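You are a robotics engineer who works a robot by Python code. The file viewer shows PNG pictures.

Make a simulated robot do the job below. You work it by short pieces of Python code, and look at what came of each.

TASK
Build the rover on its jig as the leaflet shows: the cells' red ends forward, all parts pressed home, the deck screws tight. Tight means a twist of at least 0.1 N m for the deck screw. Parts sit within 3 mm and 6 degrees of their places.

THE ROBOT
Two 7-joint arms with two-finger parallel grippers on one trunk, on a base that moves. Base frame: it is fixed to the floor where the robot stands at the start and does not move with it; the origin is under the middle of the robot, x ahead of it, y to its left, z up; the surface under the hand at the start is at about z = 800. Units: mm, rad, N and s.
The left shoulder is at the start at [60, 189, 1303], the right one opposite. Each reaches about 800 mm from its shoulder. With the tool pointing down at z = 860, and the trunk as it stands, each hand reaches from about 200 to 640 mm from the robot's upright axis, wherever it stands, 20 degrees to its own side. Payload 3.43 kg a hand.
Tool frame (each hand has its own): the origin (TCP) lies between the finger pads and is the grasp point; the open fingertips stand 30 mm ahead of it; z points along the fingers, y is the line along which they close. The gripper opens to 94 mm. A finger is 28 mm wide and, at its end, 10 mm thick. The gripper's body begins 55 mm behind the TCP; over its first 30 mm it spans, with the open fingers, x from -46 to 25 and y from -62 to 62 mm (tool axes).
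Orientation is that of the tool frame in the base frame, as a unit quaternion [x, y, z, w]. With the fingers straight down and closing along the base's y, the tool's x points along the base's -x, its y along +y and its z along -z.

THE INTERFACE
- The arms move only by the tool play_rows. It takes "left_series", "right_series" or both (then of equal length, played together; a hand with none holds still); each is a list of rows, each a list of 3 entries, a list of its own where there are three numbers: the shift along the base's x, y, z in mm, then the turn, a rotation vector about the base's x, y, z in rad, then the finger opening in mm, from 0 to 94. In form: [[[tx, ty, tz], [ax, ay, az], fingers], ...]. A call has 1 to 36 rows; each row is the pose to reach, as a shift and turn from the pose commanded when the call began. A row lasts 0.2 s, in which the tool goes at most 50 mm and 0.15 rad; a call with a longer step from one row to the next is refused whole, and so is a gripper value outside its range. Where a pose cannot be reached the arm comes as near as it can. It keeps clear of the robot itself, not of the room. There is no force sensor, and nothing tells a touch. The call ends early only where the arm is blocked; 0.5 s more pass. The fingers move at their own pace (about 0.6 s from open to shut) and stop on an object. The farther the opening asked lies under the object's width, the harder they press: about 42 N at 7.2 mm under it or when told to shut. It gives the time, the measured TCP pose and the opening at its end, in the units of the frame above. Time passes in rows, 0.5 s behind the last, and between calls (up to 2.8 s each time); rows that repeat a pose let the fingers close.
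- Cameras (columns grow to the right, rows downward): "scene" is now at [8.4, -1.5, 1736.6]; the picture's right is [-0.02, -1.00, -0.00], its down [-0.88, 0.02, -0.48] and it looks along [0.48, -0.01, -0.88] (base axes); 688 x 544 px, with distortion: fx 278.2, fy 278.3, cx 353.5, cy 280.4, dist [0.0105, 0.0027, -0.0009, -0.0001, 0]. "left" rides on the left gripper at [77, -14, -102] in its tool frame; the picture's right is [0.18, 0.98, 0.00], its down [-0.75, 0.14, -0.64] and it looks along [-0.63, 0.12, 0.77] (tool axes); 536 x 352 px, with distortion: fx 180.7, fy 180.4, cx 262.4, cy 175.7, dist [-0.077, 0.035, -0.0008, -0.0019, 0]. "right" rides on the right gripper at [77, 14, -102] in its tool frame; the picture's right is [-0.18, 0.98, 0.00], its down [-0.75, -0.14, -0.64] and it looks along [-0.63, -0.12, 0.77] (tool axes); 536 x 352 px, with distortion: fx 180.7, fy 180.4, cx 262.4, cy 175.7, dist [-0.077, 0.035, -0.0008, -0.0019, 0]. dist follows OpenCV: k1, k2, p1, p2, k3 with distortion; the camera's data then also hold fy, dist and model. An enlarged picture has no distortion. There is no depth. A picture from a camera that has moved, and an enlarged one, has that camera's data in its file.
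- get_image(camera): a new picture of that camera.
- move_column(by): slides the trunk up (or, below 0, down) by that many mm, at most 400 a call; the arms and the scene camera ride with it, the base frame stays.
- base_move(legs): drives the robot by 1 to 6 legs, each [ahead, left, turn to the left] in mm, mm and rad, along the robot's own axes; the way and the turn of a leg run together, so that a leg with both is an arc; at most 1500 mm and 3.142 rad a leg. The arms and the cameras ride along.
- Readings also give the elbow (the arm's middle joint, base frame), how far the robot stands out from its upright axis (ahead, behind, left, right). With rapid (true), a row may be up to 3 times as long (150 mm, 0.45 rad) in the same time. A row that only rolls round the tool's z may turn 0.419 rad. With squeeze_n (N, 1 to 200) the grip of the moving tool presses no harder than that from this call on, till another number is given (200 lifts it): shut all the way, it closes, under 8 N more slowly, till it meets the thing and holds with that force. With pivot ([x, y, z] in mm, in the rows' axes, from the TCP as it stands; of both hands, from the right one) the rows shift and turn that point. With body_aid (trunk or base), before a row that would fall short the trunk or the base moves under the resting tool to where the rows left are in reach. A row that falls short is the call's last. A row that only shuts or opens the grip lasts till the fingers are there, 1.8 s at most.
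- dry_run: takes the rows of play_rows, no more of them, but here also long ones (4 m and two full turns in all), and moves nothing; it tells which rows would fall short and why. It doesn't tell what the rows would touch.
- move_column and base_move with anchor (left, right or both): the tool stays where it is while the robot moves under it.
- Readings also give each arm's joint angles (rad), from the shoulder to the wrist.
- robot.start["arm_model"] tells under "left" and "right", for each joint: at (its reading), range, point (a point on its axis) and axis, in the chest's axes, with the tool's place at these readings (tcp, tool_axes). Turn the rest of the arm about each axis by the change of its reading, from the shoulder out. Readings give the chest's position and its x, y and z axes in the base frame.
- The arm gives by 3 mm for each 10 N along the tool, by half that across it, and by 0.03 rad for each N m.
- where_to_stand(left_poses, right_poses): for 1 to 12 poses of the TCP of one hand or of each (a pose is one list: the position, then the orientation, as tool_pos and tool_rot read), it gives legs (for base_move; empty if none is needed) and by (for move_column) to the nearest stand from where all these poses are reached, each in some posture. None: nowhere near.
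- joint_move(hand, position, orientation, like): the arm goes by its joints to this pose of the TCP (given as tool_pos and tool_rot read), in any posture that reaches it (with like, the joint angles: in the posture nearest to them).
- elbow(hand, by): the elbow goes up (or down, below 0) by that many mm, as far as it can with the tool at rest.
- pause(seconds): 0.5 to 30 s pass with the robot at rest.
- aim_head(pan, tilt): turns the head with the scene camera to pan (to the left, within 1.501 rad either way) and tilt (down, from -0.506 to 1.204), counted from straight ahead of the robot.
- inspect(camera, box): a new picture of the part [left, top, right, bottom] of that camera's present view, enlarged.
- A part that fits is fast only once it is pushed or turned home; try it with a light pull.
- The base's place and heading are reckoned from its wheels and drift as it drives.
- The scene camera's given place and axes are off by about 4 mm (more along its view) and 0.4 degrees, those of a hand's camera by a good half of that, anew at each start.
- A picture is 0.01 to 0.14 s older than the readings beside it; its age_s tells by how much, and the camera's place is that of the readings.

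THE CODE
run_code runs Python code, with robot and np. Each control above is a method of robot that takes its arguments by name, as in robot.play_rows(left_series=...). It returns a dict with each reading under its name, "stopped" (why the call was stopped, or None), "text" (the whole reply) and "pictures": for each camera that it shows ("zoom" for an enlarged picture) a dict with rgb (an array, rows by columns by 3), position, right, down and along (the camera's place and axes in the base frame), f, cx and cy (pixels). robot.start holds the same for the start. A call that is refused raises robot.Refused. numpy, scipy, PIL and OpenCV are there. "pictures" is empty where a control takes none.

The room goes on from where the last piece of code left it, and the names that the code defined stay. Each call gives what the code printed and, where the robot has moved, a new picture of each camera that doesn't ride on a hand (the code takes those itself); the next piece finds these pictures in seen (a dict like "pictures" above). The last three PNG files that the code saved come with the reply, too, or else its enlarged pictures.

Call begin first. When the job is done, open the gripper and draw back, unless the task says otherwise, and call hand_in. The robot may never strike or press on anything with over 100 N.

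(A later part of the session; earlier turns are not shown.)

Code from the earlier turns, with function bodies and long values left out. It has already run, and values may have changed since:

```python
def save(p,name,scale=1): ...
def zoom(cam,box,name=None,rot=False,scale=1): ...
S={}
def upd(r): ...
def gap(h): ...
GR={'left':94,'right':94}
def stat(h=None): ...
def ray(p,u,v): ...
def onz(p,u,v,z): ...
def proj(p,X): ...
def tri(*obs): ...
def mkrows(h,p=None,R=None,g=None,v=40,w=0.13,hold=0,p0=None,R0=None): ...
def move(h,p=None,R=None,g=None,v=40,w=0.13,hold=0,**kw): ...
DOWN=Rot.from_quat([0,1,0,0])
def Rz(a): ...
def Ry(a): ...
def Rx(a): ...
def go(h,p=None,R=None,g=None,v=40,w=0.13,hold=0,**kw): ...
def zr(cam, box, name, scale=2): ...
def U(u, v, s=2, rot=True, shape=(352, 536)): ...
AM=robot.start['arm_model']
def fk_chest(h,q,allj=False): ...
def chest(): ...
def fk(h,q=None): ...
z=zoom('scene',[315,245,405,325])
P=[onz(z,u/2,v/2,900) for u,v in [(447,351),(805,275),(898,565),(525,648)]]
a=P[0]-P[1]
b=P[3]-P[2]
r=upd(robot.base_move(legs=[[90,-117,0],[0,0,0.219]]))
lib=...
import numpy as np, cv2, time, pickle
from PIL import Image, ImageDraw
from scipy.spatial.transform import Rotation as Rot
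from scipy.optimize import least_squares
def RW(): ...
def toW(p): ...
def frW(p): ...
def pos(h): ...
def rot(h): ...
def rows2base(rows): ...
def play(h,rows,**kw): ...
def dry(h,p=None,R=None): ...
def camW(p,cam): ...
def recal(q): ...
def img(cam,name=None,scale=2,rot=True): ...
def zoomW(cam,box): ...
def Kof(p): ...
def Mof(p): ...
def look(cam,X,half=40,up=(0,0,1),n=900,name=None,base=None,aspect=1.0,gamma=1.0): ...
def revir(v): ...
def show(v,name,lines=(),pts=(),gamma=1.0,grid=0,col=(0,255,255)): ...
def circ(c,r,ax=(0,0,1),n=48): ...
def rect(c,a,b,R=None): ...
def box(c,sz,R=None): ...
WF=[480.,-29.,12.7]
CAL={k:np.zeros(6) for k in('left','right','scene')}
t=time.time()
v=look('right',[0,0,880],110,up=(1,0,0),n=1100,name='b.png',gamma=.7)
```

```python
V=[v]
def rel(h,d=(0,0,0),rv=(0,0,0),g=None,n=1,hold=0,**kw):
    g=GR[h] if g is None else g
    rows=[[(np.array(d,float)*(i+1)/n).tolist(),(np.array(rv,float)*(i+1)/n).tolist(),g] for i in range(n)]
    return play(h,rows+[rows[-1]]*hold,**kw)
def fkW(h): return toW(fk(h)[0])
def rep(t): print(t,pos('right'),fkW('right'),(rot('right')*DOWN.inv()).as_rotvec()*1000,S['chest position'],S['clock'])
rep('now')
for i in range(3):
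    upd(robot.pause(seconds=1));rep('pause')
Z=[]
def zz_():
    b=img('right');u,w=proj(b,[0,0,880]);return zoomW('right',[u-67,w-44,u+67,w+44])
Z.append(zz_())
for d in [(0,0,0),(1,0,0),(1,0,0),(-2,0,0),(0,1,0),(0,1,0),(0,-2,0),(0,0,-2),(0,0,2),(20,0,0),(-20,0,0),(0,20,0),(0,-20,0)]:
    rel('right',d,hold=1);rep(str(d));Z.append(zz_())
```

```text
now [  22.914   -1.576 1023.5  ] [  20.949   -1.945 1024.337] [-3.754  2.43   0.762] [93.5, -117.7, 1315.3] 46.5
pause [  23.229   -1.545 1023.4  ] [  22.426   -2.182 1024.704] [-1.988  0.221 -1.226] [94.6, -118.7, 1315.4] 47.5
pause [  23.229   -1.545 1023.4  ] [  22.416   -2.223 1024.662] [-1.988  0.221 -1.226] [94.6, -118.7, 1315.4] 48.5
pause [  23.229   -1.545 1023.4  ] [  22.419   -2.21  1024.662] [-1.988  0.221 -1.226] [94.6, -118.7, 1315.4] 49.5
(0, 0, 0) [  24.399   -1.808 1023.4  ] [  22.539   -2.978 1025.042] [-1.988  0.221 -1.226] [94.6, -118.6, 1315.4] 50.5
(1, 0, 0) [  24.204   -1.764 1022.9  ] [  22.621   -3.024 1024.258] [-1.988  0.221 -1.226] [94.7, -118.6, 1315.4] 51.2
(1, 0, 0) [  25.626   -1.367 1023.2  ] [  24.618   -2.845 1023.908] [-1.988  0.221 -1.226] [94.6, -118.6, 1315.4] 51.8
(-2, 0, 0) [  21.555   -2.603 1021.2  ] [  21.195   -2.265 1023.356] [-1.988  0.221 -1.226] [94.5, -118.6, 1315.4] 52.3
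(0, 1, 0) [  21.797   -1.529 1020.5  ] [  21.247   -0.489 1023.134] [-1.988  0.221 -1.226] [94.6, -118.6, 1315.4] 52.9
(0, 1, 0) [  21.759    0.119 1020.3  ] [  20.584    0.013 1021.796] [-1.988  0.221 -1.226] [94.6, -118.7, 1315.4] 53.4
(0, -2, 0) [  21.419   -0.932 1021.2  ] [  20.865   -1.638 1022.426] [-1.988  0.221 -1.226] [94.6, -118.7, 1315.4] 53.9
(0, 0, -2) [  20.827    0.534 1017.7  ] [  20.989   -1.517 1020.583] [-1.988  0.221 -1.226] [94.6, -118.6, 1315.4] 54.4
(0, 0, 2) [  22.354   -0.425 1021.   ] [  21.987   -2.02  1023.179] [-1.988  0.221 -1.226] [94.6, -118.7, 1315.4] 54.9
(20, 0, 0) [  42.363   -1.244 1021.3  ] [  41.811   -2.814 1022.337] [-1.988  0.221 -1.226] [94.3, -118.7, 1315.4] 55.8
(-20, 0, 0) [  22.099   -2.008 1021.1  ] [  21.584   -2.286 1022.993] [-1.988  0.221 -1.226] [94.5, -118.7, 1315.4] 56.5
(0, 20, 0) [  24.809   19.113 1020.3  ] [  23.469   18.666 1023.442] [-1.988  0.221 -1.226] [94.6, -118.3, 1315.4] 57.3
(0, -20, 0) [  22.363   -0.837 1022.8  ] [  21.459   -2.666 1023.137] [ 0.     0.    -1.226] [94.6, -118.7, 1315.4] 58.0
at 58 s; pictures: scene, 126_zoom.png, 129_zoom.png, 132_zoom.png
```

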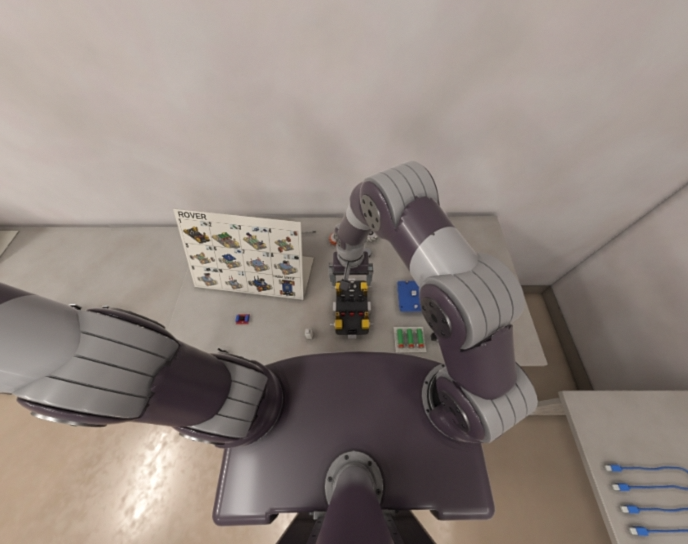

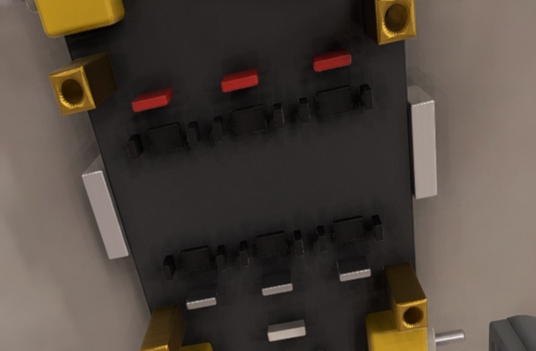

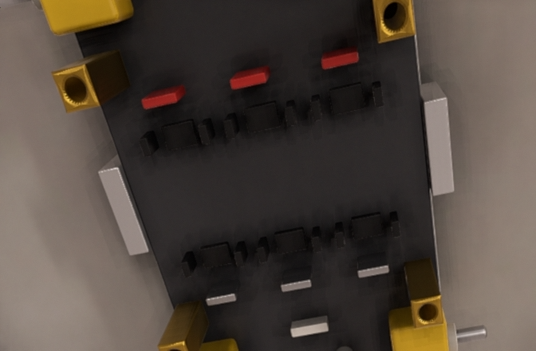

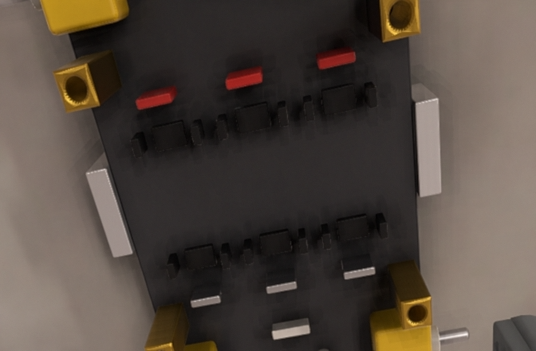

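```python
cmds=np.cumsum([(0,0,0),(0,0,0),(1,0,0),(1,0,0),(-2,0,0),(0,1,0),(0,1,0),(0,-2,0),(0,0,-2),(0,0,2),(20,0,0),(-20,0,0),(0,20,0),(0,-20,0)],0)
g0=cv2.cvtColor(Z[0]['rgb'],cv2.COLOR_RGB2GRAY)
P0=cv2.goodFeaturesToTrack(g0,80,0.03,8)
res=[]
for i,z in enumerate(Z):
    g=cv2.cvtColor(z['rgb'],cv2.COLOR_RGB2GRAY)
    X=np.array([onz(Z[0],*q,880) for q in P0[:,0]])
    init=proj(z,X).astype(np.float32)[:,None]
    P1,st,er=cv2.calcOpticalFlowPyrLK(g0,g,P0,init.copy(),winSize=(15,15),maxLevel=2,flags=cv2.OPTFLOW_USE_INITIAL_FLOW)
    ok=(st[:,0]==1)&(er[:,0]<12)
    def f(d):
        q=dict(z);q['position']=Z[0]['position']+d
        for k in('right','down','along'): q[k]=Z[0][k]
        return (proj(q,X[ok])-P1[ok,0]).ravel()
    s=least_squares(f,z['position']-Z[0]['position'],loss='soft_l1',f_scale=.3)
    c,A=chest();fkp=toW(c+A@fk_chest('right',z['q']['right'])[0]);fk0=toW(c+A@fk_chest('right',Z[0]['q']['right'])[0])
    print(cmds[i],'img',s.x.round(2),'read',(z['tcp']['right'][0]-Z[0]['tcp']['right'][0]).round(2),'cam',(z['position']-Z[0]['position']).round(2),'fk',(fkp-fk0).round(2),ok.sum(),np.std(s.fun).round(2))
```

```text
[0 0 0] img [-0.  0.  0.] read [0. 0. 0.] cam [0. 0. 0.] fk [0. 0. 0.] 65 0.0
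[0 0 0] img [-0.08 -0.89  0.14] read [ 1.17 -0.26  0.  ] cam [-0.73 -0.96  1.4 ] fk [ 0.1  -0.87  0.38] 65 0.52
[1 0 0] img [ 0.49 -0.11  0.27] read [ 0.98 -0.22 -0.5 ] cam [-0.87  0.71  1.  ] fk [ 0.12 -0.85 -0.4 ] 31 1.45
[2 0 0] img [ 1.83 -0.24 -0.3 ] read [ 2.4   0.18 -0.2 ] cam [ 1.24  0.95 -1.2 ] fk [ 2.19 -0.69 -0.75] 57 1.57
[0 0 0] img [-1.27 -0.29 -0.85] read [-1.67 -1.06 -2.2 ] cam [-1.53  0.04 -1.4 ] fk [-1.18 -0.17 -1.35] 44 0.7
[0 1 0] img [-1.39  1.22 -1.28] read [-1.43  0.02 -2.9 ] cam [-3.07  1.41 -1.6 ] fk [-1.18  1.66 -1.53] 60 1.67
[0 2 0] img [-1.5   2.13 -1.7 ] read [-1.47  1.66 -3.1 ] cam [-1.63  3.24 -2.7 ] fk [-1.83  2.24 -2.87] 52 1.65
[0 0 0] img [-1.62  0.49 -1.89] read [-1.81  0.61 -2.2 ] cam [-2.28  1.23 -1.2 ] fk [-1.56  0.54 -2.28] 64 0.9
[ 0  0 -2] img [-1.58  0.49 -3.56] read [-2.4   2.08 -5.7 ] cam [-2.61  0.69 -3.2 ] fk [-1.45  0.6  -4.08] 64 1.09
[0 0 0] img [-0.62  0.51 -1.61] read [-0.88  1.12 -2.4 ] cam [-2.01  1.07 -1.8 ] fk [-0.42  0.23 -1.52] 64 0.5
[20  0  0] img [17.78 -0.48 -1.93] read [19.13  0.3  -2.1 ] cam [19.28  0.47  0.  ] fk [19.63 -0.64 -2.41] 32 3.48
[0 0 0] img [-1.52 -0.06 -1.41] read [-1.13 -0.46 -2.3 ] cam [-2.65  0.08 -0.5 ] fk [-0.7  -0.11 -1.67] 64 1.07
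[ 0 20  0] img [ 0.56 18.67 -1.58] read [ 1.58 20.66 -3.1 ] cam [-0.49 21.94 -1.3 ] fk [ 0.98 20.58 -1.17] 53 2.62
[0 0 0] img [-1.   -0.24 -0.91] read [-0.87  0.71 -0.6 ] cam [-2.82  0.23 -1.2 ] fk [-0.93 -0.49 -1.53] 59 1.42
at 58 s; pictures: none, as the robot has not moved
```

```python
LOG=[]
_upd0=upd
def upd(r):
    _upd0(r)
    if 'left_tool_pos' in r:
        LOG.append({k:r[k] for k in r if k not in('pictures','text','arm_model')})
    return r
_camW0=camW
def camW(p,cam):
    q=_camW0(p,cam);q['chest']=chest();q['WF']=list(WF);q['log']=len(LOG)-1
    return q
def tilt(ax,ay,yaw): return Rx(ax)*Ry(ay)*Rz(yaw)*DOWN
def grab(h,X,zf=2.6):
    b=img(h);u,w=proj(b,X);tw,th=536/zf,352/zf
    u=np.clip(u,tw/2,536-tw/2);w=np.clip(w,th/2,352-th/2)
    return zoomW(h,[u-tw/2,w-th/2,u+tw/2,w+th/2])
CV={'left':[],'right':[]}
X0=np.array([0,0,880.])
def calviews(h,L):
    for ax,ay,yaw,D in L:
        R=tilt(ax,ay,yaw);P=X0-D*R.as_matrix()[:,2]
        try: go(h,P,R,hold=1)
        except RuntimeError as e: print((ax,ay,yaw),str(e)[:110]);continue
        CV[h].append(grab(h,X0));print((ax,ay,yaw),(pos(h)-P).round(1),np.array(S[h+'_joint angles']))
calviews('right',[(0,0,0,140),(0,-25,0,140),(0,-25,40,140),(20,-10,40,140),(0,0,45,130),(0,0,90,140),(25,0,90,150),(25,0,0,150),(0,15,0,150),(0,0,-45,140),(0,0,-90,140),(-15,-15,-60,150),(20,-20,-40,150),(0,0,0,200)])
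def sheet(L,name,cols=4,s=.6,rot=True):
    ims=[cv2.resize(z['rgb'][::-1,::-1] if rot else z['rgb'],(int(536*s),int(352*s))) for z in L]
    while len(ims)%cols: ims.append(ims[0]*0)
    Image.fromarray(np.vstack([np.hstack(ims[i:i+cols]) for i in range(0,len(ims),cols)])).save(name)
sheet(CV['right'],'a.png')
```

```text
(0, 0, 0) [ 0.3 -0.8 -3. ] [-0.513  0.649  0.572  1.552  0.002  0.368  0.517]
(0, -25, 0) [-0.7  3.2  1.1] [-0.789 -0.091  1.674  1.204 -1.454  0.307  2.183]
(0, -25, 40) [-0.  -1.5  0.5] [-0.777  0.093  1.44   1.381 -1.859  0.311  1.904]
(20, -10, 40) [-1.2 -0.4  0.7] [-0.26   0.028  1.574  1.199 -1.798 -0.291  1.449]
(0, 0, 45) not moved: right hand would fall short: row 3 (row 3: joint 5 at its end (1 is at the shoulder); short by 10.0
(0, 0, 90) not moved: right hand would fall short: row 5 (row 5: joint 5 at its end (1 is at the shoulder); short by 7.0 
(25, 0, 90) [-0.2 -0.2 -0.1] [-0.12   0.236  1.415  1.044 -2.272 -0.576  0.923]
(25, 0, 0) [ 0.3 -1.1  0.6] [-0.12   0.452  0.99   1.421 -2.014 -0.476  2.201]
(0, 15, 0) not moved: right hand would fall short: row 2, 3 (row 2: joint 7 at its end (1 is at the shoulder); short by 5
(0, 0, -45) not moved: right hand would fall short: row 4, 5 (row 4: joint 7 at its end (1 is at the shoulder); short by 8
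(0, 0, -90) not moved: right hand would fall short: row 7, 8, 9 (row 7: joint 7 at its end (1 is at the shoulder); short b
(-15, -15, -60) [ 1.   0.4 -0.9] [-0.852  0.6    0.764  1.447 -0.853  0.503  2.658]
(20, -20, -40) not moved: right hand would fall short: row 3, 4 (row 3: joint 3, 7 at its end (1 is at the shoulder); short b
(0, 0, 0) [-0.4  1.6  1.1] [-0.518  0.67   0.239  1.815  0.002  0.412  0.517]
at 73 s; pictures: scene, a.png
```

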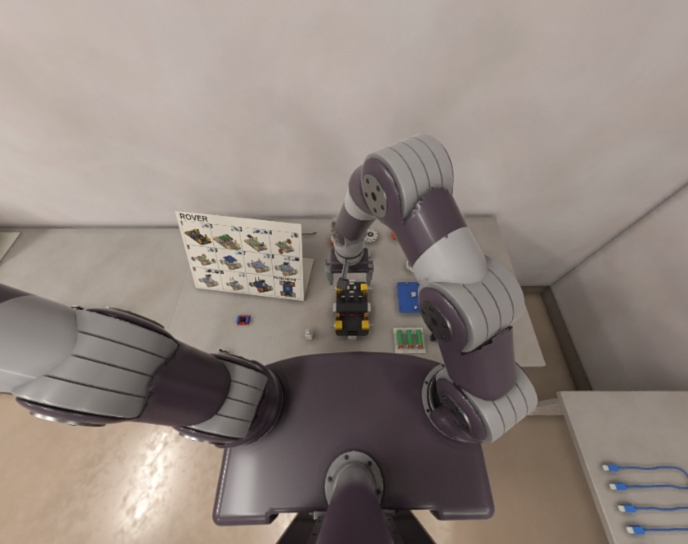

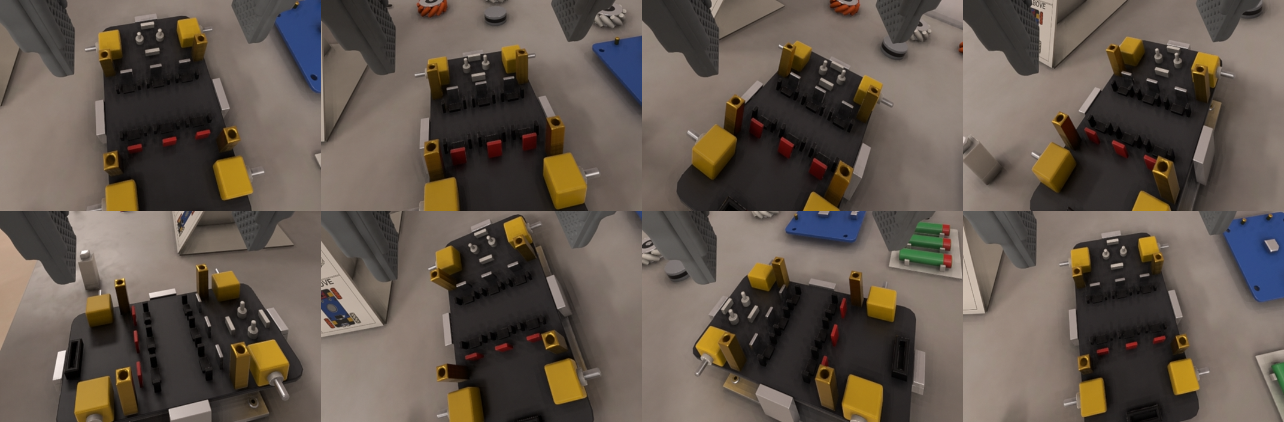

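```python
calviews('right',[(0,0,45,130),(0,0,90,140),(0,15,90,150),(20,10,45,150),(0,15,0,150),(0,0,-45,140),(0,0,-90,140),(15,0,-45,160),(0,0,0,160)])
go('right',[-100,-350,1100],DOWN)
go('left',[-120,300,1120],DOWN)
go('left',[-20,30,1060],DOWN)
calviews('left',[(0,0,0,140),(0,0,-45,130),(0,0,-90,140),(0,15,-90,150),(-25,0,-90,150),(-20,10,-45,150),(-25,0,0,150),(0,15,0,150),(0,0,45,140),(0,0,90,140),(-15,0,45,160),(15,0,30,160),(0,-12,0,150),(0,0,0,200)])
sheet(CV['right'][8:]+CV['left'],'a.png',cols=5,s=.5)
```

```text
(0, 0, 45) [-0.5  1.5 -2.3] [-0.517  0.848  0.3    1.707 -0.019  0.293 -0.243]
(0, 0, 90) [ 1.1 -2.3  0.2] [-0.508  0.806  0.309  1.724  0.007  0.302 -1.068]
(0, 15, 90) [-1.9 -0.4  0.6] [-0.415  1.023  0.157  1.405  0.155  0.801 -1.274]
(20, 10, 45) [2.1 2.7 1. ] [-0.182  0.876  0.314  1.607  0.719  0.578 -1.283]
(0, 15, 0) [-0.6 -1.8 -0.5] [-0.415  1.051  0.093  1.452  0.14   0.787  0.309]
(0, 0, -45) [-1.1  0.4 -1.5] [-0.513  0.843  0.234  1.777  0.005  0.284  1.292]
(0, 0, -90) [ 0.7 -2.5  0.8] [-0.513  0.836  0.244  1.761 -0.012  0.302  2.096]
(15, 0, -45) [-0.2  2.9  0.5] [-0.281  0.466  0.808  1.553  0.838  0.347  0.272]
(0, 0, 0) [ 1.6 -1.2  0.6] [-0.511  0.62   0.555  1.574 -0.009  0.393  0.517]
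(0, 0, 0) [0.4 0.3 1.2] [-0.503  0.74   0.424  1.66   0.     0.321  0.501]
(0, 0, -45) [ 0.   1.5 -1.2] [-0.496  0.764  0.445  1.637  0.033  0.295 -0.33 ]
(0, 0, -90) [-0.8 -1.6 -0.4] [-0.51   0.731  0.443  1.648 -0.016  0.318 -1.054]
(0, 15, -90) [-1.1 -0.2  1.2] [-0.407  0.963  0.274  1.34   0.145  0.81  -1.278]
(-25, 0, -90) [ 2.2  1.  -2. ] [-0.105  0.525  0.866  1.517  1.201  0.466 -2.611]
(-20, 10, -45) [0.5 0.2 1. ] [-0.166  0.843  0.368  1.587  0.707  0.586 -1.299]
(-25, 0, 0) [-2.1 -0.4 -1.1] [-0.108  0.677  0.585  1.723  1.333  0.447 -1.194]
(0, 15, 0) [-0.8  0.   1.5] [-0.41   1.094 -0.007  1.518  0.143  0.782  0.291]
(0, 0, 45) [ 0.8 -1.8 -0.7] [-0.506  0.897  0.127  1.841 -0.01   0.265  1.295]
(0, 0, 90) [-0.2  0.8 -0.4] [-0.501  0.883  0.148  1.834  0.005  0.276  2.068]
(-15, 0, 45) [0.6 1.3 1.6] [-0.262  0.511  0.717  1.627  0.881  0.328  0.192]
(15, 0, 30) [-1.   2.6 -0.1] [-0.689  0.906  0.223  1.548 -0.325  0.66   1.491]
(0, -12, 0) [ 1.6 -3.3 -3.3] [-0.62   0.44   0.833  1.644 -1.176  0.131  1.782]
(0, 0, 0) [-1.6 -1.3  1.1] [-0.508  0.881 -0.195  2.082 -0.009  0.367  0.508]
at 120 s; pictures: scene, a.png
```

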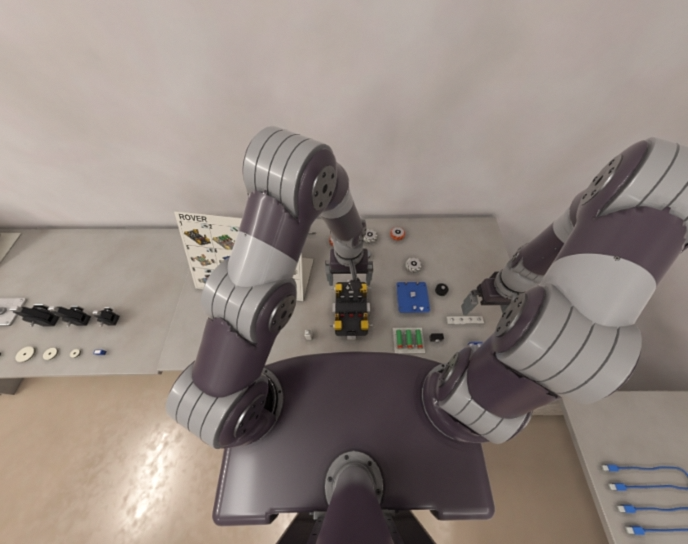

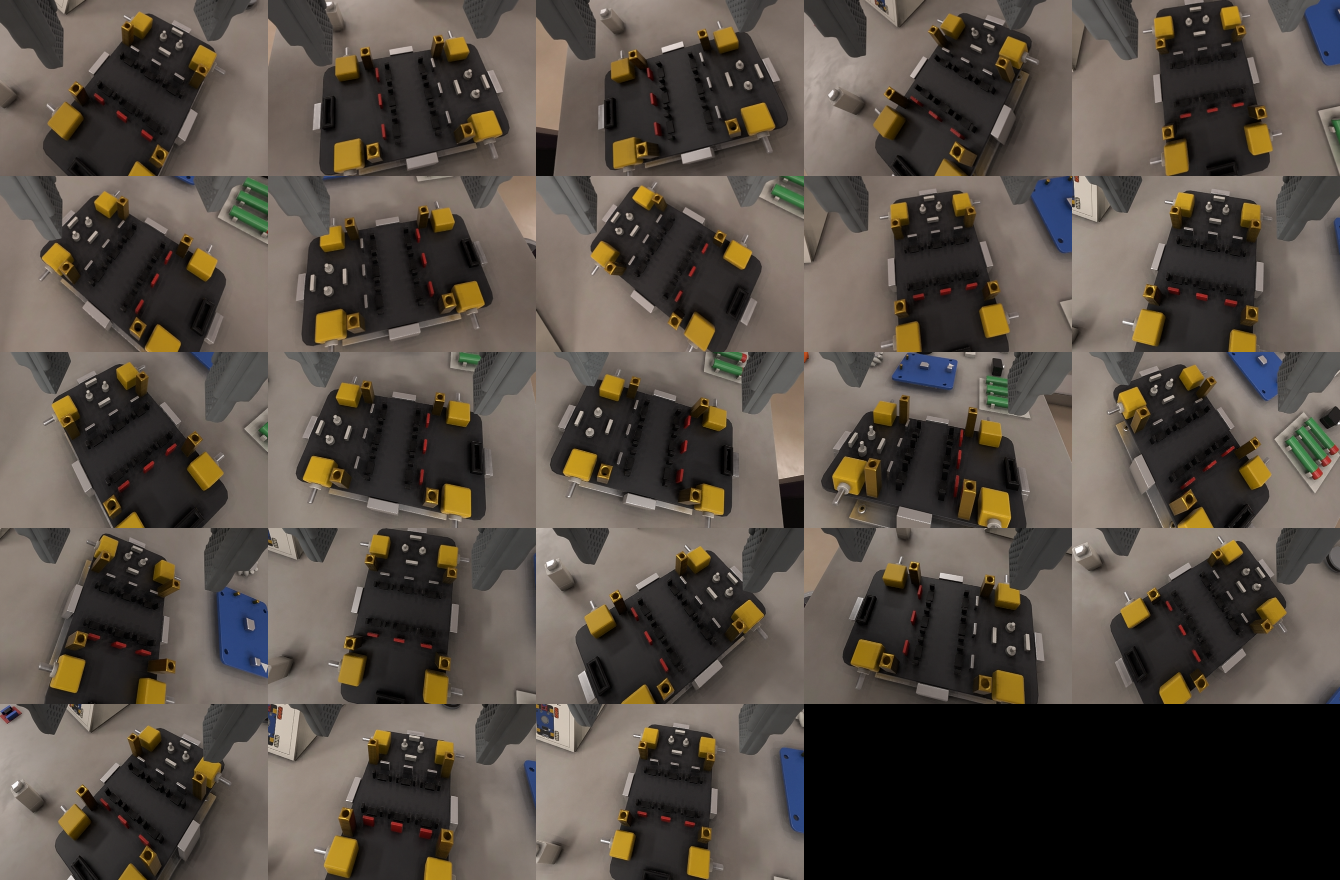

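```python
R=tilt(-25,0,-90);go('left',X0-140*R.as_matrix()[:,2],R,hold=1)
v=look('left',[0,0,870],115,n=1300,aspect=.72,name='a.png',gamma=.65);V.append(v)
```

```text
at 123 s; pictures: scene, a.png
```

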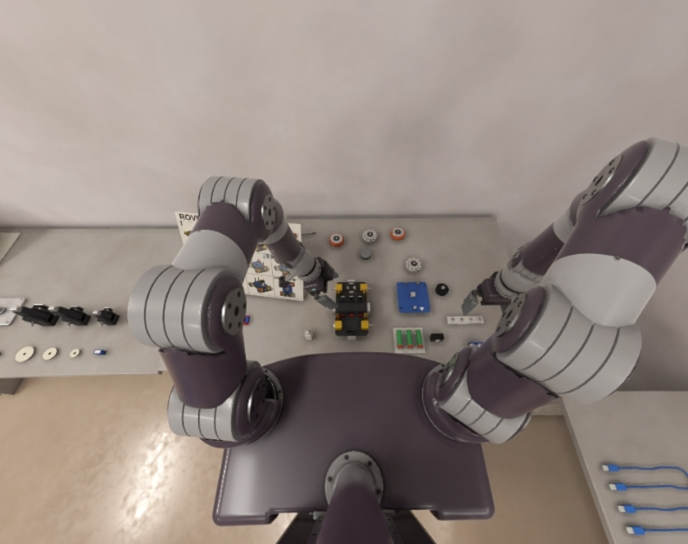

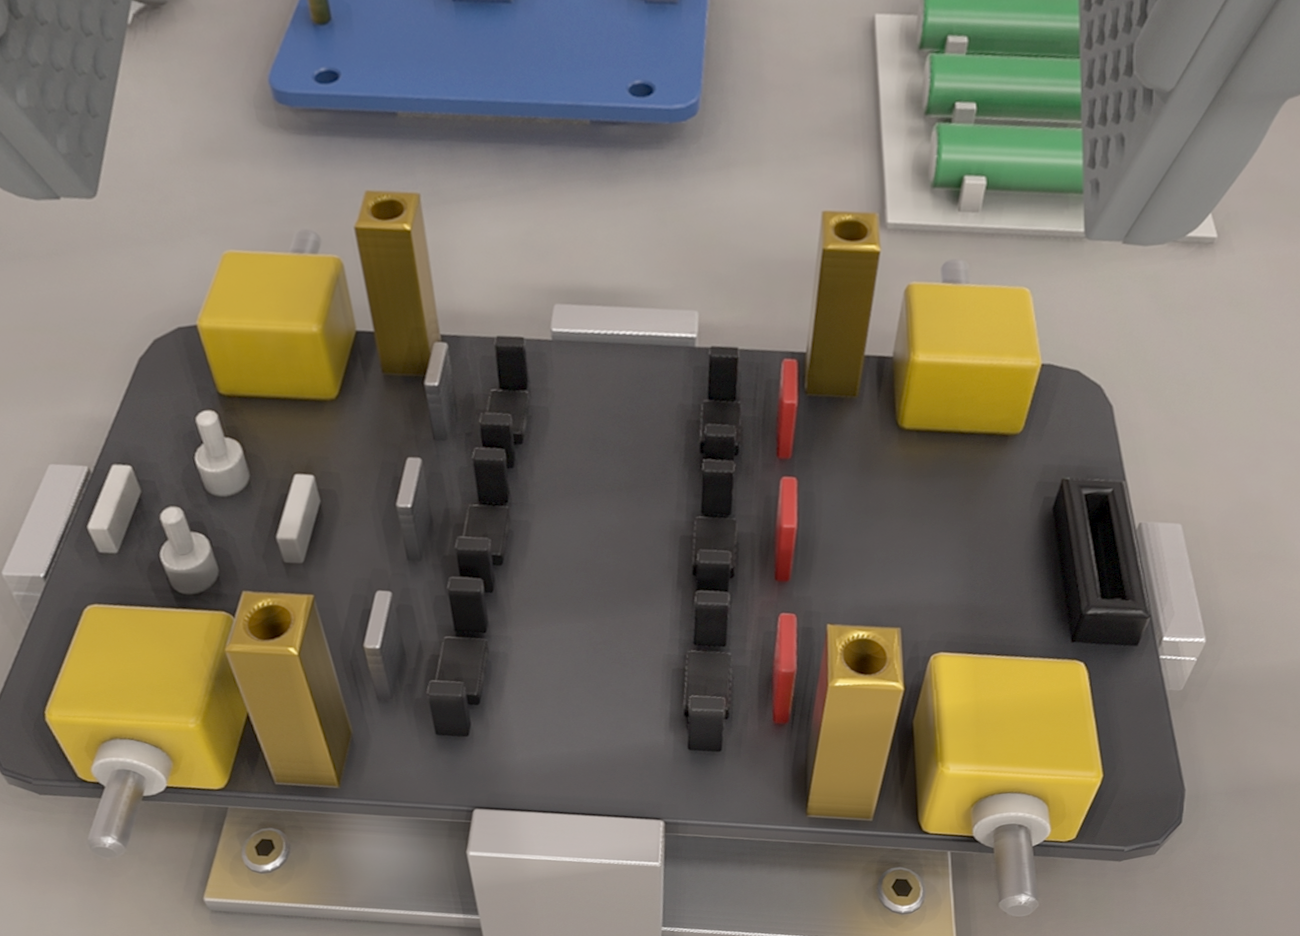

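```python
F={'hRL':((331,283),(267,620)),'hRR':((799,293),(387,208)),'hFL':((313,723),(864,655)),'hFR':((818,725),(851,230)),
'rL':((415,685),(785,642)),'rM':((559,686),(787,502)),'rR':((703,687),(789,381)),
'sL':((422,372),(377,621)),'sM':((559,375),(409,483)),'sR':((696,378),(436,365)),
'pL':((509,204),(172,514)),'pR':((612,206),(206,416)),'wB':((558,157),(110,497)),'wF':((557,296),(296,507)),
'mRL':((361,211),(140,663)),'mRR':((757,220),(272,286)),'mFL':((339,859),(1010,713)),'mFR':((783,860),(970,322)),
'aRL':((243,230),(107,836)),'aFL':((206,859),(1019,899)),'aRR':((866,245),(308,238)),'aFR':((899,858),(954,269)),
'stopL':((287,538),(566,838)),'stopR':((819,546),(625,318)),'plate_postFL':((358,760),(809,816))}
P3={}
for k,(a,b) in F.items():
    P3[k],e=tri((V[0],*a),(V[1],*b));print(k,P3[k].round(1),e[0].round(2))
```

```text
hRL [ 55.3  45.1 881.8] 0.16
hRR [ 54.8 -52.1 883. ] 0.03
hFL [-35.1  45.3 882.1] 0.26
hFR [-35.1 -52.1 882.7] 0.22
rL [-25.   27.3 858. ] 0.01
rM [-25.1  -3.2 858.6] 0.01
rR [-25.2 -34.  858.9] 0.02
sL [ 45.2  27.3 857.3] 0.08
sM [ 44.9  -3.4 858.1] 0.13
sR [ 44.9 -34.4 858.1] 0.17
pL [ 85.8   8.1 859.5] 0.38
pR [ 85.7 -15.6 860.2] 0.42
wB [104.1  -3.8 848.6] 0.32
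wF [ 67.8  -3.5 849. ] 0.16
mRL [ 81.4  41.6 862.1] 0.04
mRR [ 80.2 -48.  864.8] 0.09
mFL [-60.7  41.6 862.5] 0.14
mFR [-60.9 -48.9 863. ] 0.0
aRL [ 80.   69.1 854.8] 0.41
aFL [-61.   69.7 854.8] 0.17
aRR [ 81.  -76.9 852.8] 0.24
aFR [-61.  -76.5 852.9] 0.12
stopL [ 10.   58.  842.1] 0.08
stopR [  9.5 -64.5 844.8] 0.35
plate_postFL [-35.5  41.4 822.3] 3.65
at 123 s; pictures: none, as the robot has not moved
```

```python
from scipy.spatial import ConvexHull
from scipy.ndimage import map_coordinates, gaussian_filter1d
def rod(v):
    t=np.linalg.norm(v)
    if t<1e-12: return np.eye(3)
    k=v/t;K=np.array([[0,-k[2],k[1]],[k[2],0,-k[0]],[-k[1],k[0],0]]);return np.eye(3)+np.sin(t)*K+(1-np.cos(t))*K@K
def fkb(h,Q,kp):
    "batch FK in chest axes; kp: 7*(3 axis+3 point)+6"
    m=AM[h];Q=np.atleast_2d(Q);N=len(Q);R=np.tile(np.eye(3),(N,1,1));t=np.zeros((N,3))
    for i in range(7):
        a=np.array(m['axis'][i],float)+kp[6*i:6*i+3]*1e-3;a/=np.linalg.norm(a);p=np.array(m['point'][i],float)+kp[6*i+3:6*i+6]
        Ri=Rot.from_rotvec(np.outer(Q[:,i]-m['at'][i],a)).as_matrix()
        t=np.einsum('nij,nj->ni',R,p-Ri@p)+t;R=R@Ri
    T=np.array(m['tool_axes']).T;U_,_,V_=np.linalg.svd(T);T=U_@V_
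    return R@(np.array(m['tcp'])+kp[42:45])+t,R@(T@rod(kp[45:48]*1e-3))
def orth(A):
    U_,_,V_=np.linalg.svd(A);return U_@V_
def logarr(h,L):
    Q=np.array([l[h+'_joint angles'] for l in L]);c=np.array([l['chest position'] for l in L]);A=orth(np.array([np.array(l['chest axes']).T for l in L]))
    return Q,c,A,np.array([l[h+'_tool_pos'] for l in L]),Rot.from_quat([l[h+'_tool_rot'] for l in L]).as_matrix()
def fkres(h,kp,D):
    Q,c,A,P,Rm=D;p,R=fkb(h,Q,kp)
    p=c+np.einsum('nij,nj->ni',A,p);R=A@R
    return p-P,Rot.from_matrix(R@Rm.transpose(0,2,1)).as_rotvec()*1e3
KP={}
for h in('left','right'):
    D=logarr(h,LOG)
    def f(kp):
        a,b=fkres(h,kp,D);return np.r_[a.ravel()/.7,b.ravel()/1.2,kp/2]
    a,b=fkres(h,np.zeros(48),D);print(h,len(LOG),'before',a.mean(0),a.std(0),b.std(0))
    s=least_squares(f,np.zeros(48));KP[h]=s.x
    a,b=fkres(h,s.x,D);print(' after',a.std(0),b.std(0));print(s.x.reshape(-1,6).round(1))
# camera place in the tool frame as read
for h in('left','right'):
    E=np.array([np.r_[z['tcp'][h][1].inv().apply(z['raw'][0]-z['tcp'][h][0]),(z['tcp'][h][1].inv()*Rot.from_matrix(orth(z['raw'][1]))).as_rotvec()*1e3] for z in CV[h]])
    print(h,E.mean(0),E.std(0))
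```

```text
left 35 before [-1.373 -1.082  0.714] [0.74  0.822 1.067] [1.688 1.227 1.19 ]
 after [0.655 0.677 0.976] [1.049 1.142 1.137]
[[ 1.9 -1.2 -0.   1.6  1.   0. ]
 [ 0.8 -0.1 -1.3  0.4 -0.  -0.7]
 [ 0.3 -0.   0.8  0.2 -0.  -0.3]
 [ 1.2 -0.1  0.  -1.5  0.1 -0.1]
 [ 1.2  0.4  1.   1.1  0.2  1. ]
 [-0.3  0.  -0.3  0.8 -0.1  0.7]
 [ 1.9  0.4 -0.   1.5  0.3 -0. ]
 [ 1.4  0.6 -0.6  0.1  0.9 -0.4]]
right 35 before [-1.035 -0.71   0.825] [0.767 0.798 1.019] [1.78  1.456 1.36 ]
 after [0.648 0.777 0.96 ] [1.356 1.463 1.318]
[[-0.7  0.2 -0.   0.6 -1.1  0. ]
 [-0.  -0.   0.1  0.6  0.  -0.5]
 [ 0.6  0.  -0.6 -0.3 -0.  -0.3]
 [ 1.5  0.1  0.2 -0.  -0.  -0. ]
 [-0.6  1.2 -0.2  1.   0.3  0.3]
 [-1.2 -0.  -0.8  0.6  0.  -0.4]
 [-1.3  1.  -0.   0.7  0.1  0. ]
 [ 0.7  0.8 -1.1 -1.4  1.9  0.3]]
left [  77.142  -13.848 -102.277 -580.011 -481.789 1325.338] [0.882 1.15  0.575 1.49  1.577 1.405]
right [  76.713   14.326 -102.509 -505.502 -608.894 1675.755] [0.87  0.749 0.996 1.824 1.964 1.634]
at 123 s; pictures: none, as the robot has not moved
```

```python
HE0={}
for h in('left','right'):
    E=np.array([np.r_[z['tcp'][h][1].inv().apply(z['raw'][0]-z['tcp'][h][0]),(z['tcp'][h][1].inv()*Rot.from_matrix(orth(z['raw'][1]))).as_rotvec()] for z in CV[h]]).mean(0)
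    HE0[h]=(E[:3],rod(E[3:]))
HE={h:np.zeros(6) for h in HE0}
def toolpose(h,q,ch,WF_,kp=None):
    p,R=fkb(h,q,KP[h] if kp is None else kp);c,A=ch;A=orth(A);Ri=Rz(-WF_[2]).as_matrix()
    return Ri@(c+A@p[0]-[WF_[0],WF_[1],0]),Ri@A@R[0]
def campose(z,kp=None,he=None):
    h=z['cam'];p,R=toolpose(h,z['q'][h],z['chest'],z['WF'],kp);he=HE[h] if he is None else he
    return p+R@(HE0[h][0]+he[:3]),R@HE0[h][1]@rod(he[3:]*1e-3)
VIEWS=CV['left']+CV['right']
# objects: name, class, centre
OBJ=[('rL',0,[-25.1,27.3,850]),('rM',0,[-25.1,-3.4,850]),('rR',0,[-25.1,-34.1,850]),('wB',1,[104,-3.6,845.5]),('wF',1,[68,-3.6,845.5]),
('mRL',2,[80.5,41.5,852.7]),('mRR',2,[80.5,-48.4,852.7]),('mFL',2,[-60.8,41.5,852.7]),('mFR',2,[-60.8,-48.4,852.7])]
SZ=np.array([[3,12,16.5],[4.5,15,7],[24,22,21.]]);RR=np.array([.4,.4,1.8])
OC=np.array([o[2] for o in OBJ],float);OK_=np.array([o[1] for o in OBJ]);YAW=np.zeros(3)
SG=np.array([[a,b,c] for a in(-1,1) for b in(-1,1) for c in(-1,1)],float)
def chan(z,k):
    a=z['rgb'].astype(float)
    return [a[...,0]-a[...,1],a.min(2),a[...,1]-a[...,2]][k]
def corners(OC,SZ,RR,yaw): return OC[:,None]+(SG[None]*(SZ[OK_]/2-RR[OK_,None])[:,None])@rod(yaw*1e-3).T
def pj(z,o,M,X):
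    c=(X-o)@M;return np.stack([c[...,0]/c[...,2]*z['f']+z['cx'],c[...,1]/c[...,2]*z['f']+z['cy']],-1),c[...,2]
def findedges(z,o,M,C,rng):
    uv,dp=pj(z,o,M,C);out=[];H,W_=z['rgb'].shape[:2]
    for k in range(len(C)):
        I=chan(z,OK_[k]);hv=ConvexHull(uv[k]).vertices;cen=uv[k].mean(0);rp=RR[OK_[k]]*z['f']/dp[k].mean()
        for i,j in zip(hv,np.roll(hv,-1)):
            a,b=uv[k,i],uv[k,j];L=np.linalg.norm(b-a)
            if L<6: continue
            t=(b-a)/L;n=np.array([t[1],-t[0]]);sg=1
            if n@(a-cen)<0: n=-n;sg=-1
            for s_ in np.arange(2.5,L-2,4):
                p0=a+t*s_+n*rp;ss=np.arange(-rng-2,rng+2.01,.25)
                pts=p0+ss[:,None]*n
                if pts.min()<1 or pts[:,0].max()>W_-2 or pts[:,1].max()>H-2: continue
                pr=sum(map_coordinates(I,[pts[:,1]+d*t[1],pts[:,0]+d*t[0]],order=1) for d in(-1,0,1))/3
                g=-gaussian_filter1d(pr,3,order=1)[8:-8]*4;m=g.argmax()
                if g[m]<6 or m in(0,len(g)-1): continue
                dm=.5*(g[m-1]-g[m+1])/(g[m-1]-2*g[m]+g[m+1])
                out.append([k,i,j,sg,*(p0+n*(ss[8+m]+dm*.25))])
    return np.array(out)
def edgeres(z,o,M,C,RR,E):
    uv,dp=pj(z,o,M,C);k,i,j=E[:,:3].astype(int).T
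    a,b=uv[k,i],uv[k,j];t=(b-a);t/=np.linalg.norm(t,axis=1)[:,None];n=np.stack([t[:,1],-t[:,0]],1)*E[:,3:4]
    return ((E[:,4:]-a)*n).sum(1)-RR[OK_[k]]*z['f']/dp[k].mean(1)
DV=np.zeros((len(VIEWS),6))
def perturb(o,M,d):
    # small shift and turn about the chassis
    R=rod(d[3:]*1e-3);return X0+R@(o-X0)+d[:3],R@M
# first lock on each view
C=corners(OC,SZ,RR,YAW)
for n,z in enumerate(VIEWS):
    o,M=campose(z)
    for rng in(9,5,3):
        E=findedges(z,*perturb(o,M,DV[n]),C,rng)
        s=least_squares(lambda d:np.r_[edgeres(z,*perturb(o,M,d),C,RR,E),d[:3]/3,d[3:]/4],DV[n],loss='soft_l1',f_scale=.7);DV[n]=s.x
    print(z['cam'][0],n,len(E),DV[n].round(1),np.median(abs(s.fun)).round(2))
```

```text
l 0 159 [  4.2  -2.8  -3.   -0.2 -21.1  -0.6] 0.75
l 1 157 [ 1.5 -2.4 -1.4 -0.9 -5.3 -2.4] 0.61
l 2 201 [  1.2  -1.6  -4.1 -17.3  -7.8   2.5] 0.79
l 3 194 [-0.8 -1.1 -3.9 -8.2 -5.2  3.4] 0.56
l 4 196 [ 0.  -4.  -3.3 -9.7 -6.9  1.1] 0.58
l 5 165 [  0.9  -4.6  -3.6 -12.7  -7.8   3.8] 0.59
l 6 158 [  3.7  -2.9  -0.9  -4.9 -11.2   2.2] 0.67
l 7 166 [ 2.8 -2.2 -6.3 -0.  -8.5  0.8] 0.74
l 8 156 [ 2.6 -0.1 -3.4  9.8 -2.3 -0.2] 0.52
l 9 163 [ 3.7  1.6 -4.  16.3 -3.1  0.8] 0.63
l 10 164 [  4.3  -1.5  -4.2 -11.6  -0.8   0.7] 0.78
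l 11 147 [  4.5  -0.9  -2.7  -0.6 -12.3  -3.1] 0.66
l 12 168 [  4.4  -2.2  -2.5  -0.2 -16.6  -1.7] 0.59
l 13 130 [  3.5  -2.2  -5.1  -0.7 -23.3   0.6] 0.49
r 14 177 [  0.8   0.3  -2.7  -3.2 -26.2   6.3] 0.55
r 15 186 [  0.9   0.8  -1.8  -4.8 -13.4   1.9] 0.46
r 16 183 [  1.2  -0.7  -0.8  14.6 -12.    1.1] 0.57
r 17 176 [  2.   -0.1  -0.   12.8 -18.3  -5.3] 0.6
r 18 181 [ 2.3  0.9 -1.9 13.6 -5.7 -0.8] 0.62
r 19 159 [ 1.  -0.2  1.5  0.9 -4.2 -1.6] 0.74
r 20 185 [  1.3   0.1  -1.5 -15.8 -17.9   4.8] 0.63
r 21 144 [  1.5  -0.3  -1.8  -2.3 -26.9   2.8] 0.52
r 22 149 [ 1.  -0.3  1.7  1.7 -8.8  1.1] 0.56
r 23 200 [ 2.5 -0.7  0.  19.2 -8.6  0.5] 0.68
r 24 194 [ 1.2 -0.1 -0.1 15.2 -5.7 -2. ] 0.5
r 25 158 [  1.2  -0.2  -1.3  15.5 -12.7  -4.4] 0.69
r 26 174 [  1.8   0.1  -2.3  -7.5 -13.4   4.3] 0.54
r 27 165 [  1.9   1.2   0.7 -11.4  -1.7   0.6] 0.44
r 28 175 [  1.8   0.7  -3.2 -19.2  -5.5   2.8] 0.65
r 29 171 [ 2.4 -0.1 -3.6 -7.8 -4.6  1.1] 0.94
r 30 165 [  0.6   0.7  -3.5  -2.5 -25.2   3.7] 0.6
at 123 s; pictures: none, as the robot has not moved
```

```python
DL={h:logarr(h,LOG) for h in('left','right')}
def unpack(x):
    return {'left':x[:48],'right':x[48:96]},{'left':x[96:102],'right':x[102:108]},x[108:135].reshape(9,3),x[135:144].reshape(3,3),x[144:147],x[147:150]
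def poses(kp,he):
    out=[]
    for h in('left','right'):
        L=CV[h];p,R=fkb(h,np.array([z['q'][h] for z in L]),kp[h]);Ri=Rz(-WF[2]).as_matrix();Mh=HE0[h][1]@rod(he[h][3:]*1e-3)
        for z,p_,R_ in zip(L,p,R):
            c,A=z['chest'];A=orth(A);P=Ri@(c+A@p_-[WF[0],WF[1],0]);Rw=Ri@A@R_
            out.append((P+Rw@(HE0[h][0]+he[h][:3]),Rw@Mh))
    return out
def gres(x,EE,split=False):
    kp,he,oc,sz,rr,yw=unpack(x);C=corners(oc,sz,rr,yw)
    e=[edgeres(z,o,M,C,rr,E) for z,(o,M),E in zip(VIEWS,poses(kp,he),EE)]
    if split: return e
    e=np.concatenate(e)/1.5
    e=np.sign(e)*np.sqrt(2*.3**2*(np.sqrt(1+(e/.3)**2)-1))
    r=[e]
    for h in('left','right'):
        a,b=fkres(h,kp[h],DL[h]);r+=[a.ravel()/.75,b.ravel()/1.3,kp[h]/1.5,he[h][:3]/2,he[h][3:]/4]
    r+=[(rr-[.4,.4,1.8])/.3,yw/[3,3,10]]
    return np.concatenate(r)
x=np.r_[KP['left'],KP['right'],HE['left'],HE['right'],OC.ravel(),SZ.ravel(),RR,YAW]
C=corners(OC,SZ,RR,YAW)
EE=[findedges(z,*perturb(*campose(z),DV[n]),C,4) for n,z in enumerate(VIEWS)]
for it in range(3):
    t=time.time();s=least_squares(gres,x,args=(EE,),max_nfev=8);x=s.x
    kp,he,oc,sz,rr,yw=unpack(x);C=corners(oc,sz,rr,yw);RR=rr
    e=gres(x,EE,True);print(it,time.time()-t,np.median(abs(np.concatenate(e))))
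    EE=[findedges(z,o,M,C,3) for z,(o,M) in zip(VIEWS,poses(kp,he))]
print(he,oc.round(2),sz,rr,yw,sep='\n')
for h in kp:
    a,b=fkres(h,kp[h],DL[h]);print(h,a.mean(0),a.std(0),b.mean(0),b.std(0))
out=[]
for n,(z,(o,M)) in enumerate(zip(VIEWS,poses(kp,he))):
    s=least_squares(lambda d:np.r_[edgeres(z,o+d,M,C,rr,EE[n]),d/1],np.zeros(3),loss='soft_l1',f_scale=.5)
    out.append(np.r_[s.x,np.median(abs(s.fun))])
out=np.array(out);print(out.round(2).T,out.std(0))
```

```text
0 10.224997282028198 0.5896471710319133
1 11.497369766235352 0.511914988292922
2 3.7057604789733887 0.5040670987935676
{'left': array([ 0.565, -1.17 , -2.761, -0.703, -3.785, -0.978]), 'right': array([ 4.326,  0.778, -4.607, -7.991, -0.22 ,  0.678])}
[[-27.7   27.93 849.37]
 [-27.86  -3.34 849.46]
 [-27.88 -34.71 849.33]
 [104.19 -37.52 846.44]
 [ 67.24 -35.61 846.99]
 [ 80.31  42.6  851.26]
 [ 80.03 -49.78 851.46]
 [-64.34  42.81 851.6 ]
 [-64.53 -49.39 851.81]]
[[ 2.704 11.926 17.574]
 [ 3.691  1.519  2.338]
 [25.883 22.787 21.487]]
[0.42  0.462 1.144]
[ 1.962  2.321 -0.153]
left [-0.029 -0.105  0.032] [0.681 0.681 1.02 ] [-0.11  -0.167 -0.018] [1.126 1.121 1.175]
right [-0.049  0.062  0.029] [0.647 0.82  1.001] [-0.006 -0.071 -0.039] [1.448 1.527 1.425]
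[[ 0.9  -0.07  0.74 -0.08 -0.08 -0.18  0.58 -0.11 -1.34 -0.32 -0.35  0.17 -0.01  0.   -0.18 -0.28 -0.6   0.1  -0.02 -0.02 -0.08 -0.06 -0.17  0.34 -0.38 -0.37
   0.69  0.3  -0.06  0.36 -0.49]
 [-0.77  0.01  0.12  0.47  0.3  -0.34  0.3  -0.22  0.32  0.17 -0.25 -0.46  0.05  0.08  0.07  0.14 -0.5  -0.58 -0.06  0.05  0.19 -0.34  0.06 -0.08  0.2  -0.36
  -0.41  0.32 -0.11 -0.34  0.46]
 [ 0.1  -0.08  0.29  0.05  0.33  0.09  0.34 -0.63 -0.4  -0.11 -0.22  0.25 -0.22  0.04 -1.31 -0.02  1.03  1.35 -0.06  0.1   0.64  1.08  0.46  1.22  0.7   0.3
  -0.49  0.88 -1.42 -1.24 -1.83]
 [ 0.25  0.2   0.2   0.18  0.16  0.18  0.25  0.17  0.33  0.16  0.35  0.23  0.16  0.2   0.3   0.26  0.2   0.17  0.31  0.25  0.16  0.25  0.32  0.23  0.22  0.29
   0.17  0.23  0.15  0.26  0.24]] [0.426 0.314 0.749 0.056]
at 123 s; pictures: none, as the robot has not moved
```

```python
def shiftviews(h,L):
    for P,yaw in L:
        try: go(h,P,tilt(0,0,yaw),hold=2)
        except RuntimeError as e: print(P,str(e)[:110]);continue
        CV[h].append(grab(h,X0,2.2 if P[2]<1000 else 2.6))
go('left',[0,60,1030],DOWN)
shiftviews('left',[([0,0,965],0),([-70,0,1000],0),([-60,130,1020],0),([-40,-110,1020],0),([50,0,1100],0),([-60,0,1120],0),([0,0,1000],-60),([0,80,1050],-90),([0,-50,1050],-90)])
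go('left',[-120,300,1120],DOWN)
go('right',[0,-60,1030],DOWN)
shiftviews('right',[([0,0,965],0),([-70,0,1000],0),([-60,-130,1020],0),([-40,110,1020],0),([50,0,1100],0),([-60,0,1120],0),([0,0,1000],60),([0,-80,1050],90),([0,50,1050],90)])
sheet(CV['left'][14:]+CV['right'][17:],'a.png',cols=6,s=.4)
VIEWS=CV['left']+CV['right'];DL={h:logarr(h,LOG) for h in('left','right')}
oc[3]=[104.5,-3.4,845];oc[4]=[67.5,-3.4,845];sz[1]=[4.5,15,7];OC0=oc.copy();SZ0=sz.copy()
_gres=gres
def gres(x,EE,split=False):
    r=_gres(x,EE,split)
    if split: return r
    kp,he,oc,sz,rr,yw=unpack(x)
    return np.r_[r,(oc-OC0).ravel()/5,(sz-SZ0).ravel()/2,(oc[3:5,1]-oc[1,1])/.2]
def fit(x,rngs):
    global RR
    for rng in rngs:
        kp,he,oc,sz,rr,yw=unpack(x);C=corners(oc,sz,rr,yw);RR=rr
        EE=[findedges(z,o,M,C,rng) for z,(o,M) in zip(VIEWS,poses(kp,he))]
        s=least_squares(gres,x,args=(EE,),max_nfev=12);x=s.x
        e=gres(x,EE,True);print(rng,np.median(abs(np.concatenate(e))))
    kp,he,oc,sz,rr,yw=unpack(x);C=corners(oc,sz,rr,yw)
    print(he,oc.round(2),sz,rr,yw,sep='\n')
    out=[]
    for n,(z,(o,M)) in enumerate(zip(VIEWS,poses(kp,he))):
        s=least_squares(lambda d:np.r_[edgeres(z,o+d,M,C,rr,EE[n]),d/1],np.zeros(3),loss='soft_l1',f_scale=.5)
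        out.append(np.r_[s.x,np.median(abs(s.fun))])
    out=np.array(out);print(out.std(0),out[:,3].mean())
    return x,out
x,out=fit(x,[7,5,3,3])
```

```text
7 0.6982549076280675
5 0.6676462732828091
3 0.6008267029986004
3 0.6031480739350616
{'left': array([-0.581, -0.854,  1.2  , -1.389, -3.422,  1.049]), 'right': array([ 2.161,  1.657, -0.87 , -4.702, -4.172,  0.897])}
[[-27.51  27.9  849.34]
 [-27.69  -2.95 849.4 ]
 [-27.79 -33.93 849.3 ]
 [102.18  -2.95 847.42]
 [ 65.83  -2.95 847.86]
 [ 78.89  42.07 851.2 ]
 [ 78.57 -49.02 851.31]
 [-63.57  42.57 851.45]
 [-63.95 -48.36 851.64]]
[[ 2.734 11.701 17.03 ]
 [ 3.978 15.     1.084]
 [25.464 22.508 21.232]]
[0.343 0.538 1.106]
[ 1.015  4.143 -1.195]
[0.483 0.36  0.659 0.058] 0.19981613925911185
at 160 s; pictures: scene, a.png
```

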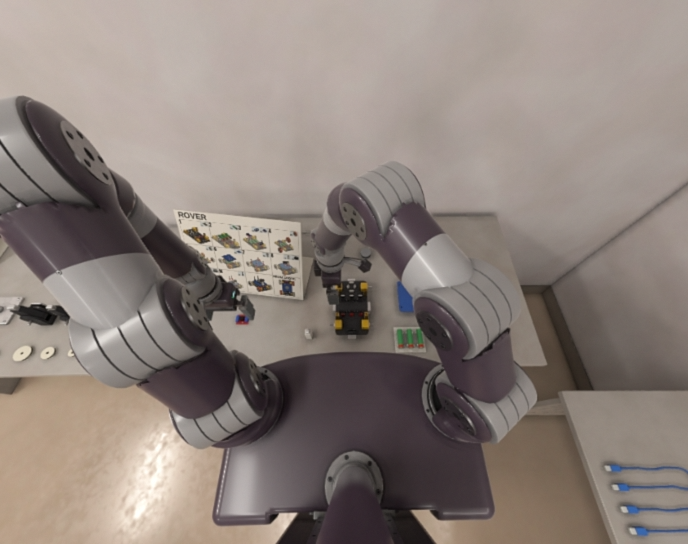

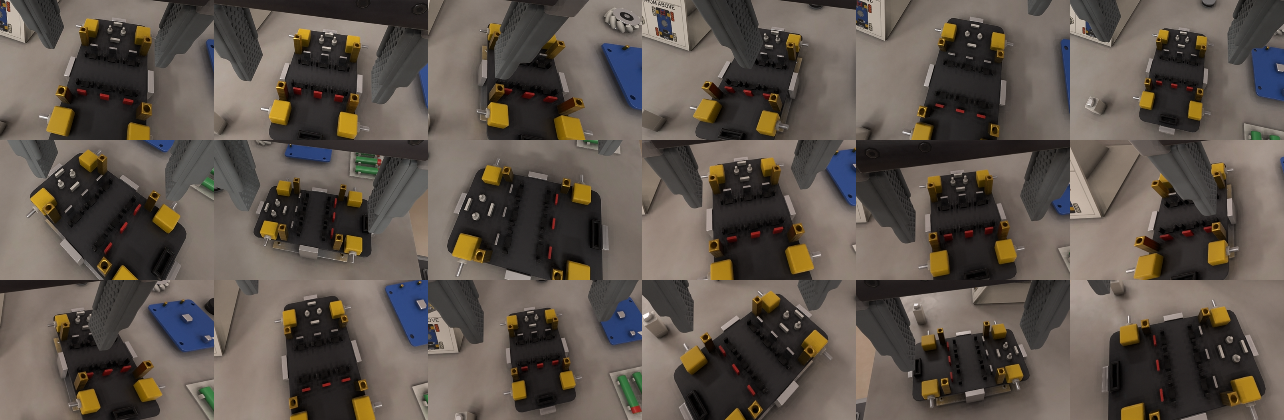

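```python
kp,he,oc,sz,rr,yw=unpack(x);KP={h:kp[h].copy() for h in kp};HE={h:he[h].copy() for h in he};XFIT=x.copy()
# correlation of the left-over with the readings
A1=np.array([z['tcp'][z['cam']][0]-toolpose(z['cam'],z['q'][z['cam']],z['chest'],z['WF'])[0] for z in VIEWS])
A2=np.array([z['raw'][0]-campose(z)[0] for z in VIEWS])
for i in range(3): print(np.corrcoef(out[:,i],A1[:,i])[0,1].round(2),np.corrcoef(out[:,i],A2[:,i])[0,1].round(2))
def pos(h): return toolpose(h,S[h+'_joint angles'],chest(),WF)[0]
def rot(h): return Rot.from_matrix(toolpose(h,S[h+'_joint angles'],chest(),WF)[1])
_camW1=_camW0
def recal(q):
    if q['cam']=='scene' or 'chest' not in q:
        o,M=q['raw'];M=orth(M)
    else: o,M=campose(q)
    q['position']=o;q['right'],q['down'],q['along']=M.T
    return q
def camW(p,cam):
    q=_camW1(p,cam);q['chest']=chest();q['WF']=list(WF);q['log']=len(LOG)-1
    return recal(q)
for z in VIEWS: recal(z)
def T(h,P,v=None):
    p,R=(pos(h),rot(h)) if v is None else v['tcp'][h]
    return p+R.apply(np.array(P,float))
def Tinv(h,X,v=None):
    p,R=(pos(h),rot(h)) if v is None else v['tcp'][h]
    return R.inv().apply(np.array(X,float)-p)
go('right',[-60,-120,1020],DOWN,g=0,hold=3);rel('left',g=0)
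FV={}
for h in('left','right'):
    v=look(h,T(h,[0,0,20]),30,up=(1,0,0),n=700);FV[h]=v
    L=[T(h,[[-20,0,30],[20,0,30]]),T(h,[[0,-12,30],[0,12,30]]),T(h,[[14,0,-10],[14,0,30]]),T(h,[[7,-10,30],[7,10,30]])]
    show(v,h+'.png',L,gamma=.7);print(gap(h))
Image.fromarray(np.hstack([np.array(Image.open(h+'.png')) for h in('left','right')])).save('a.png')
import os;os.remove('left.png');os.remove('right.png')
```

```text
0.21 0.01
0.44 0.2
0.66 0.33
0.2
0.0
at 165 s; pictures: scene, a.png
```

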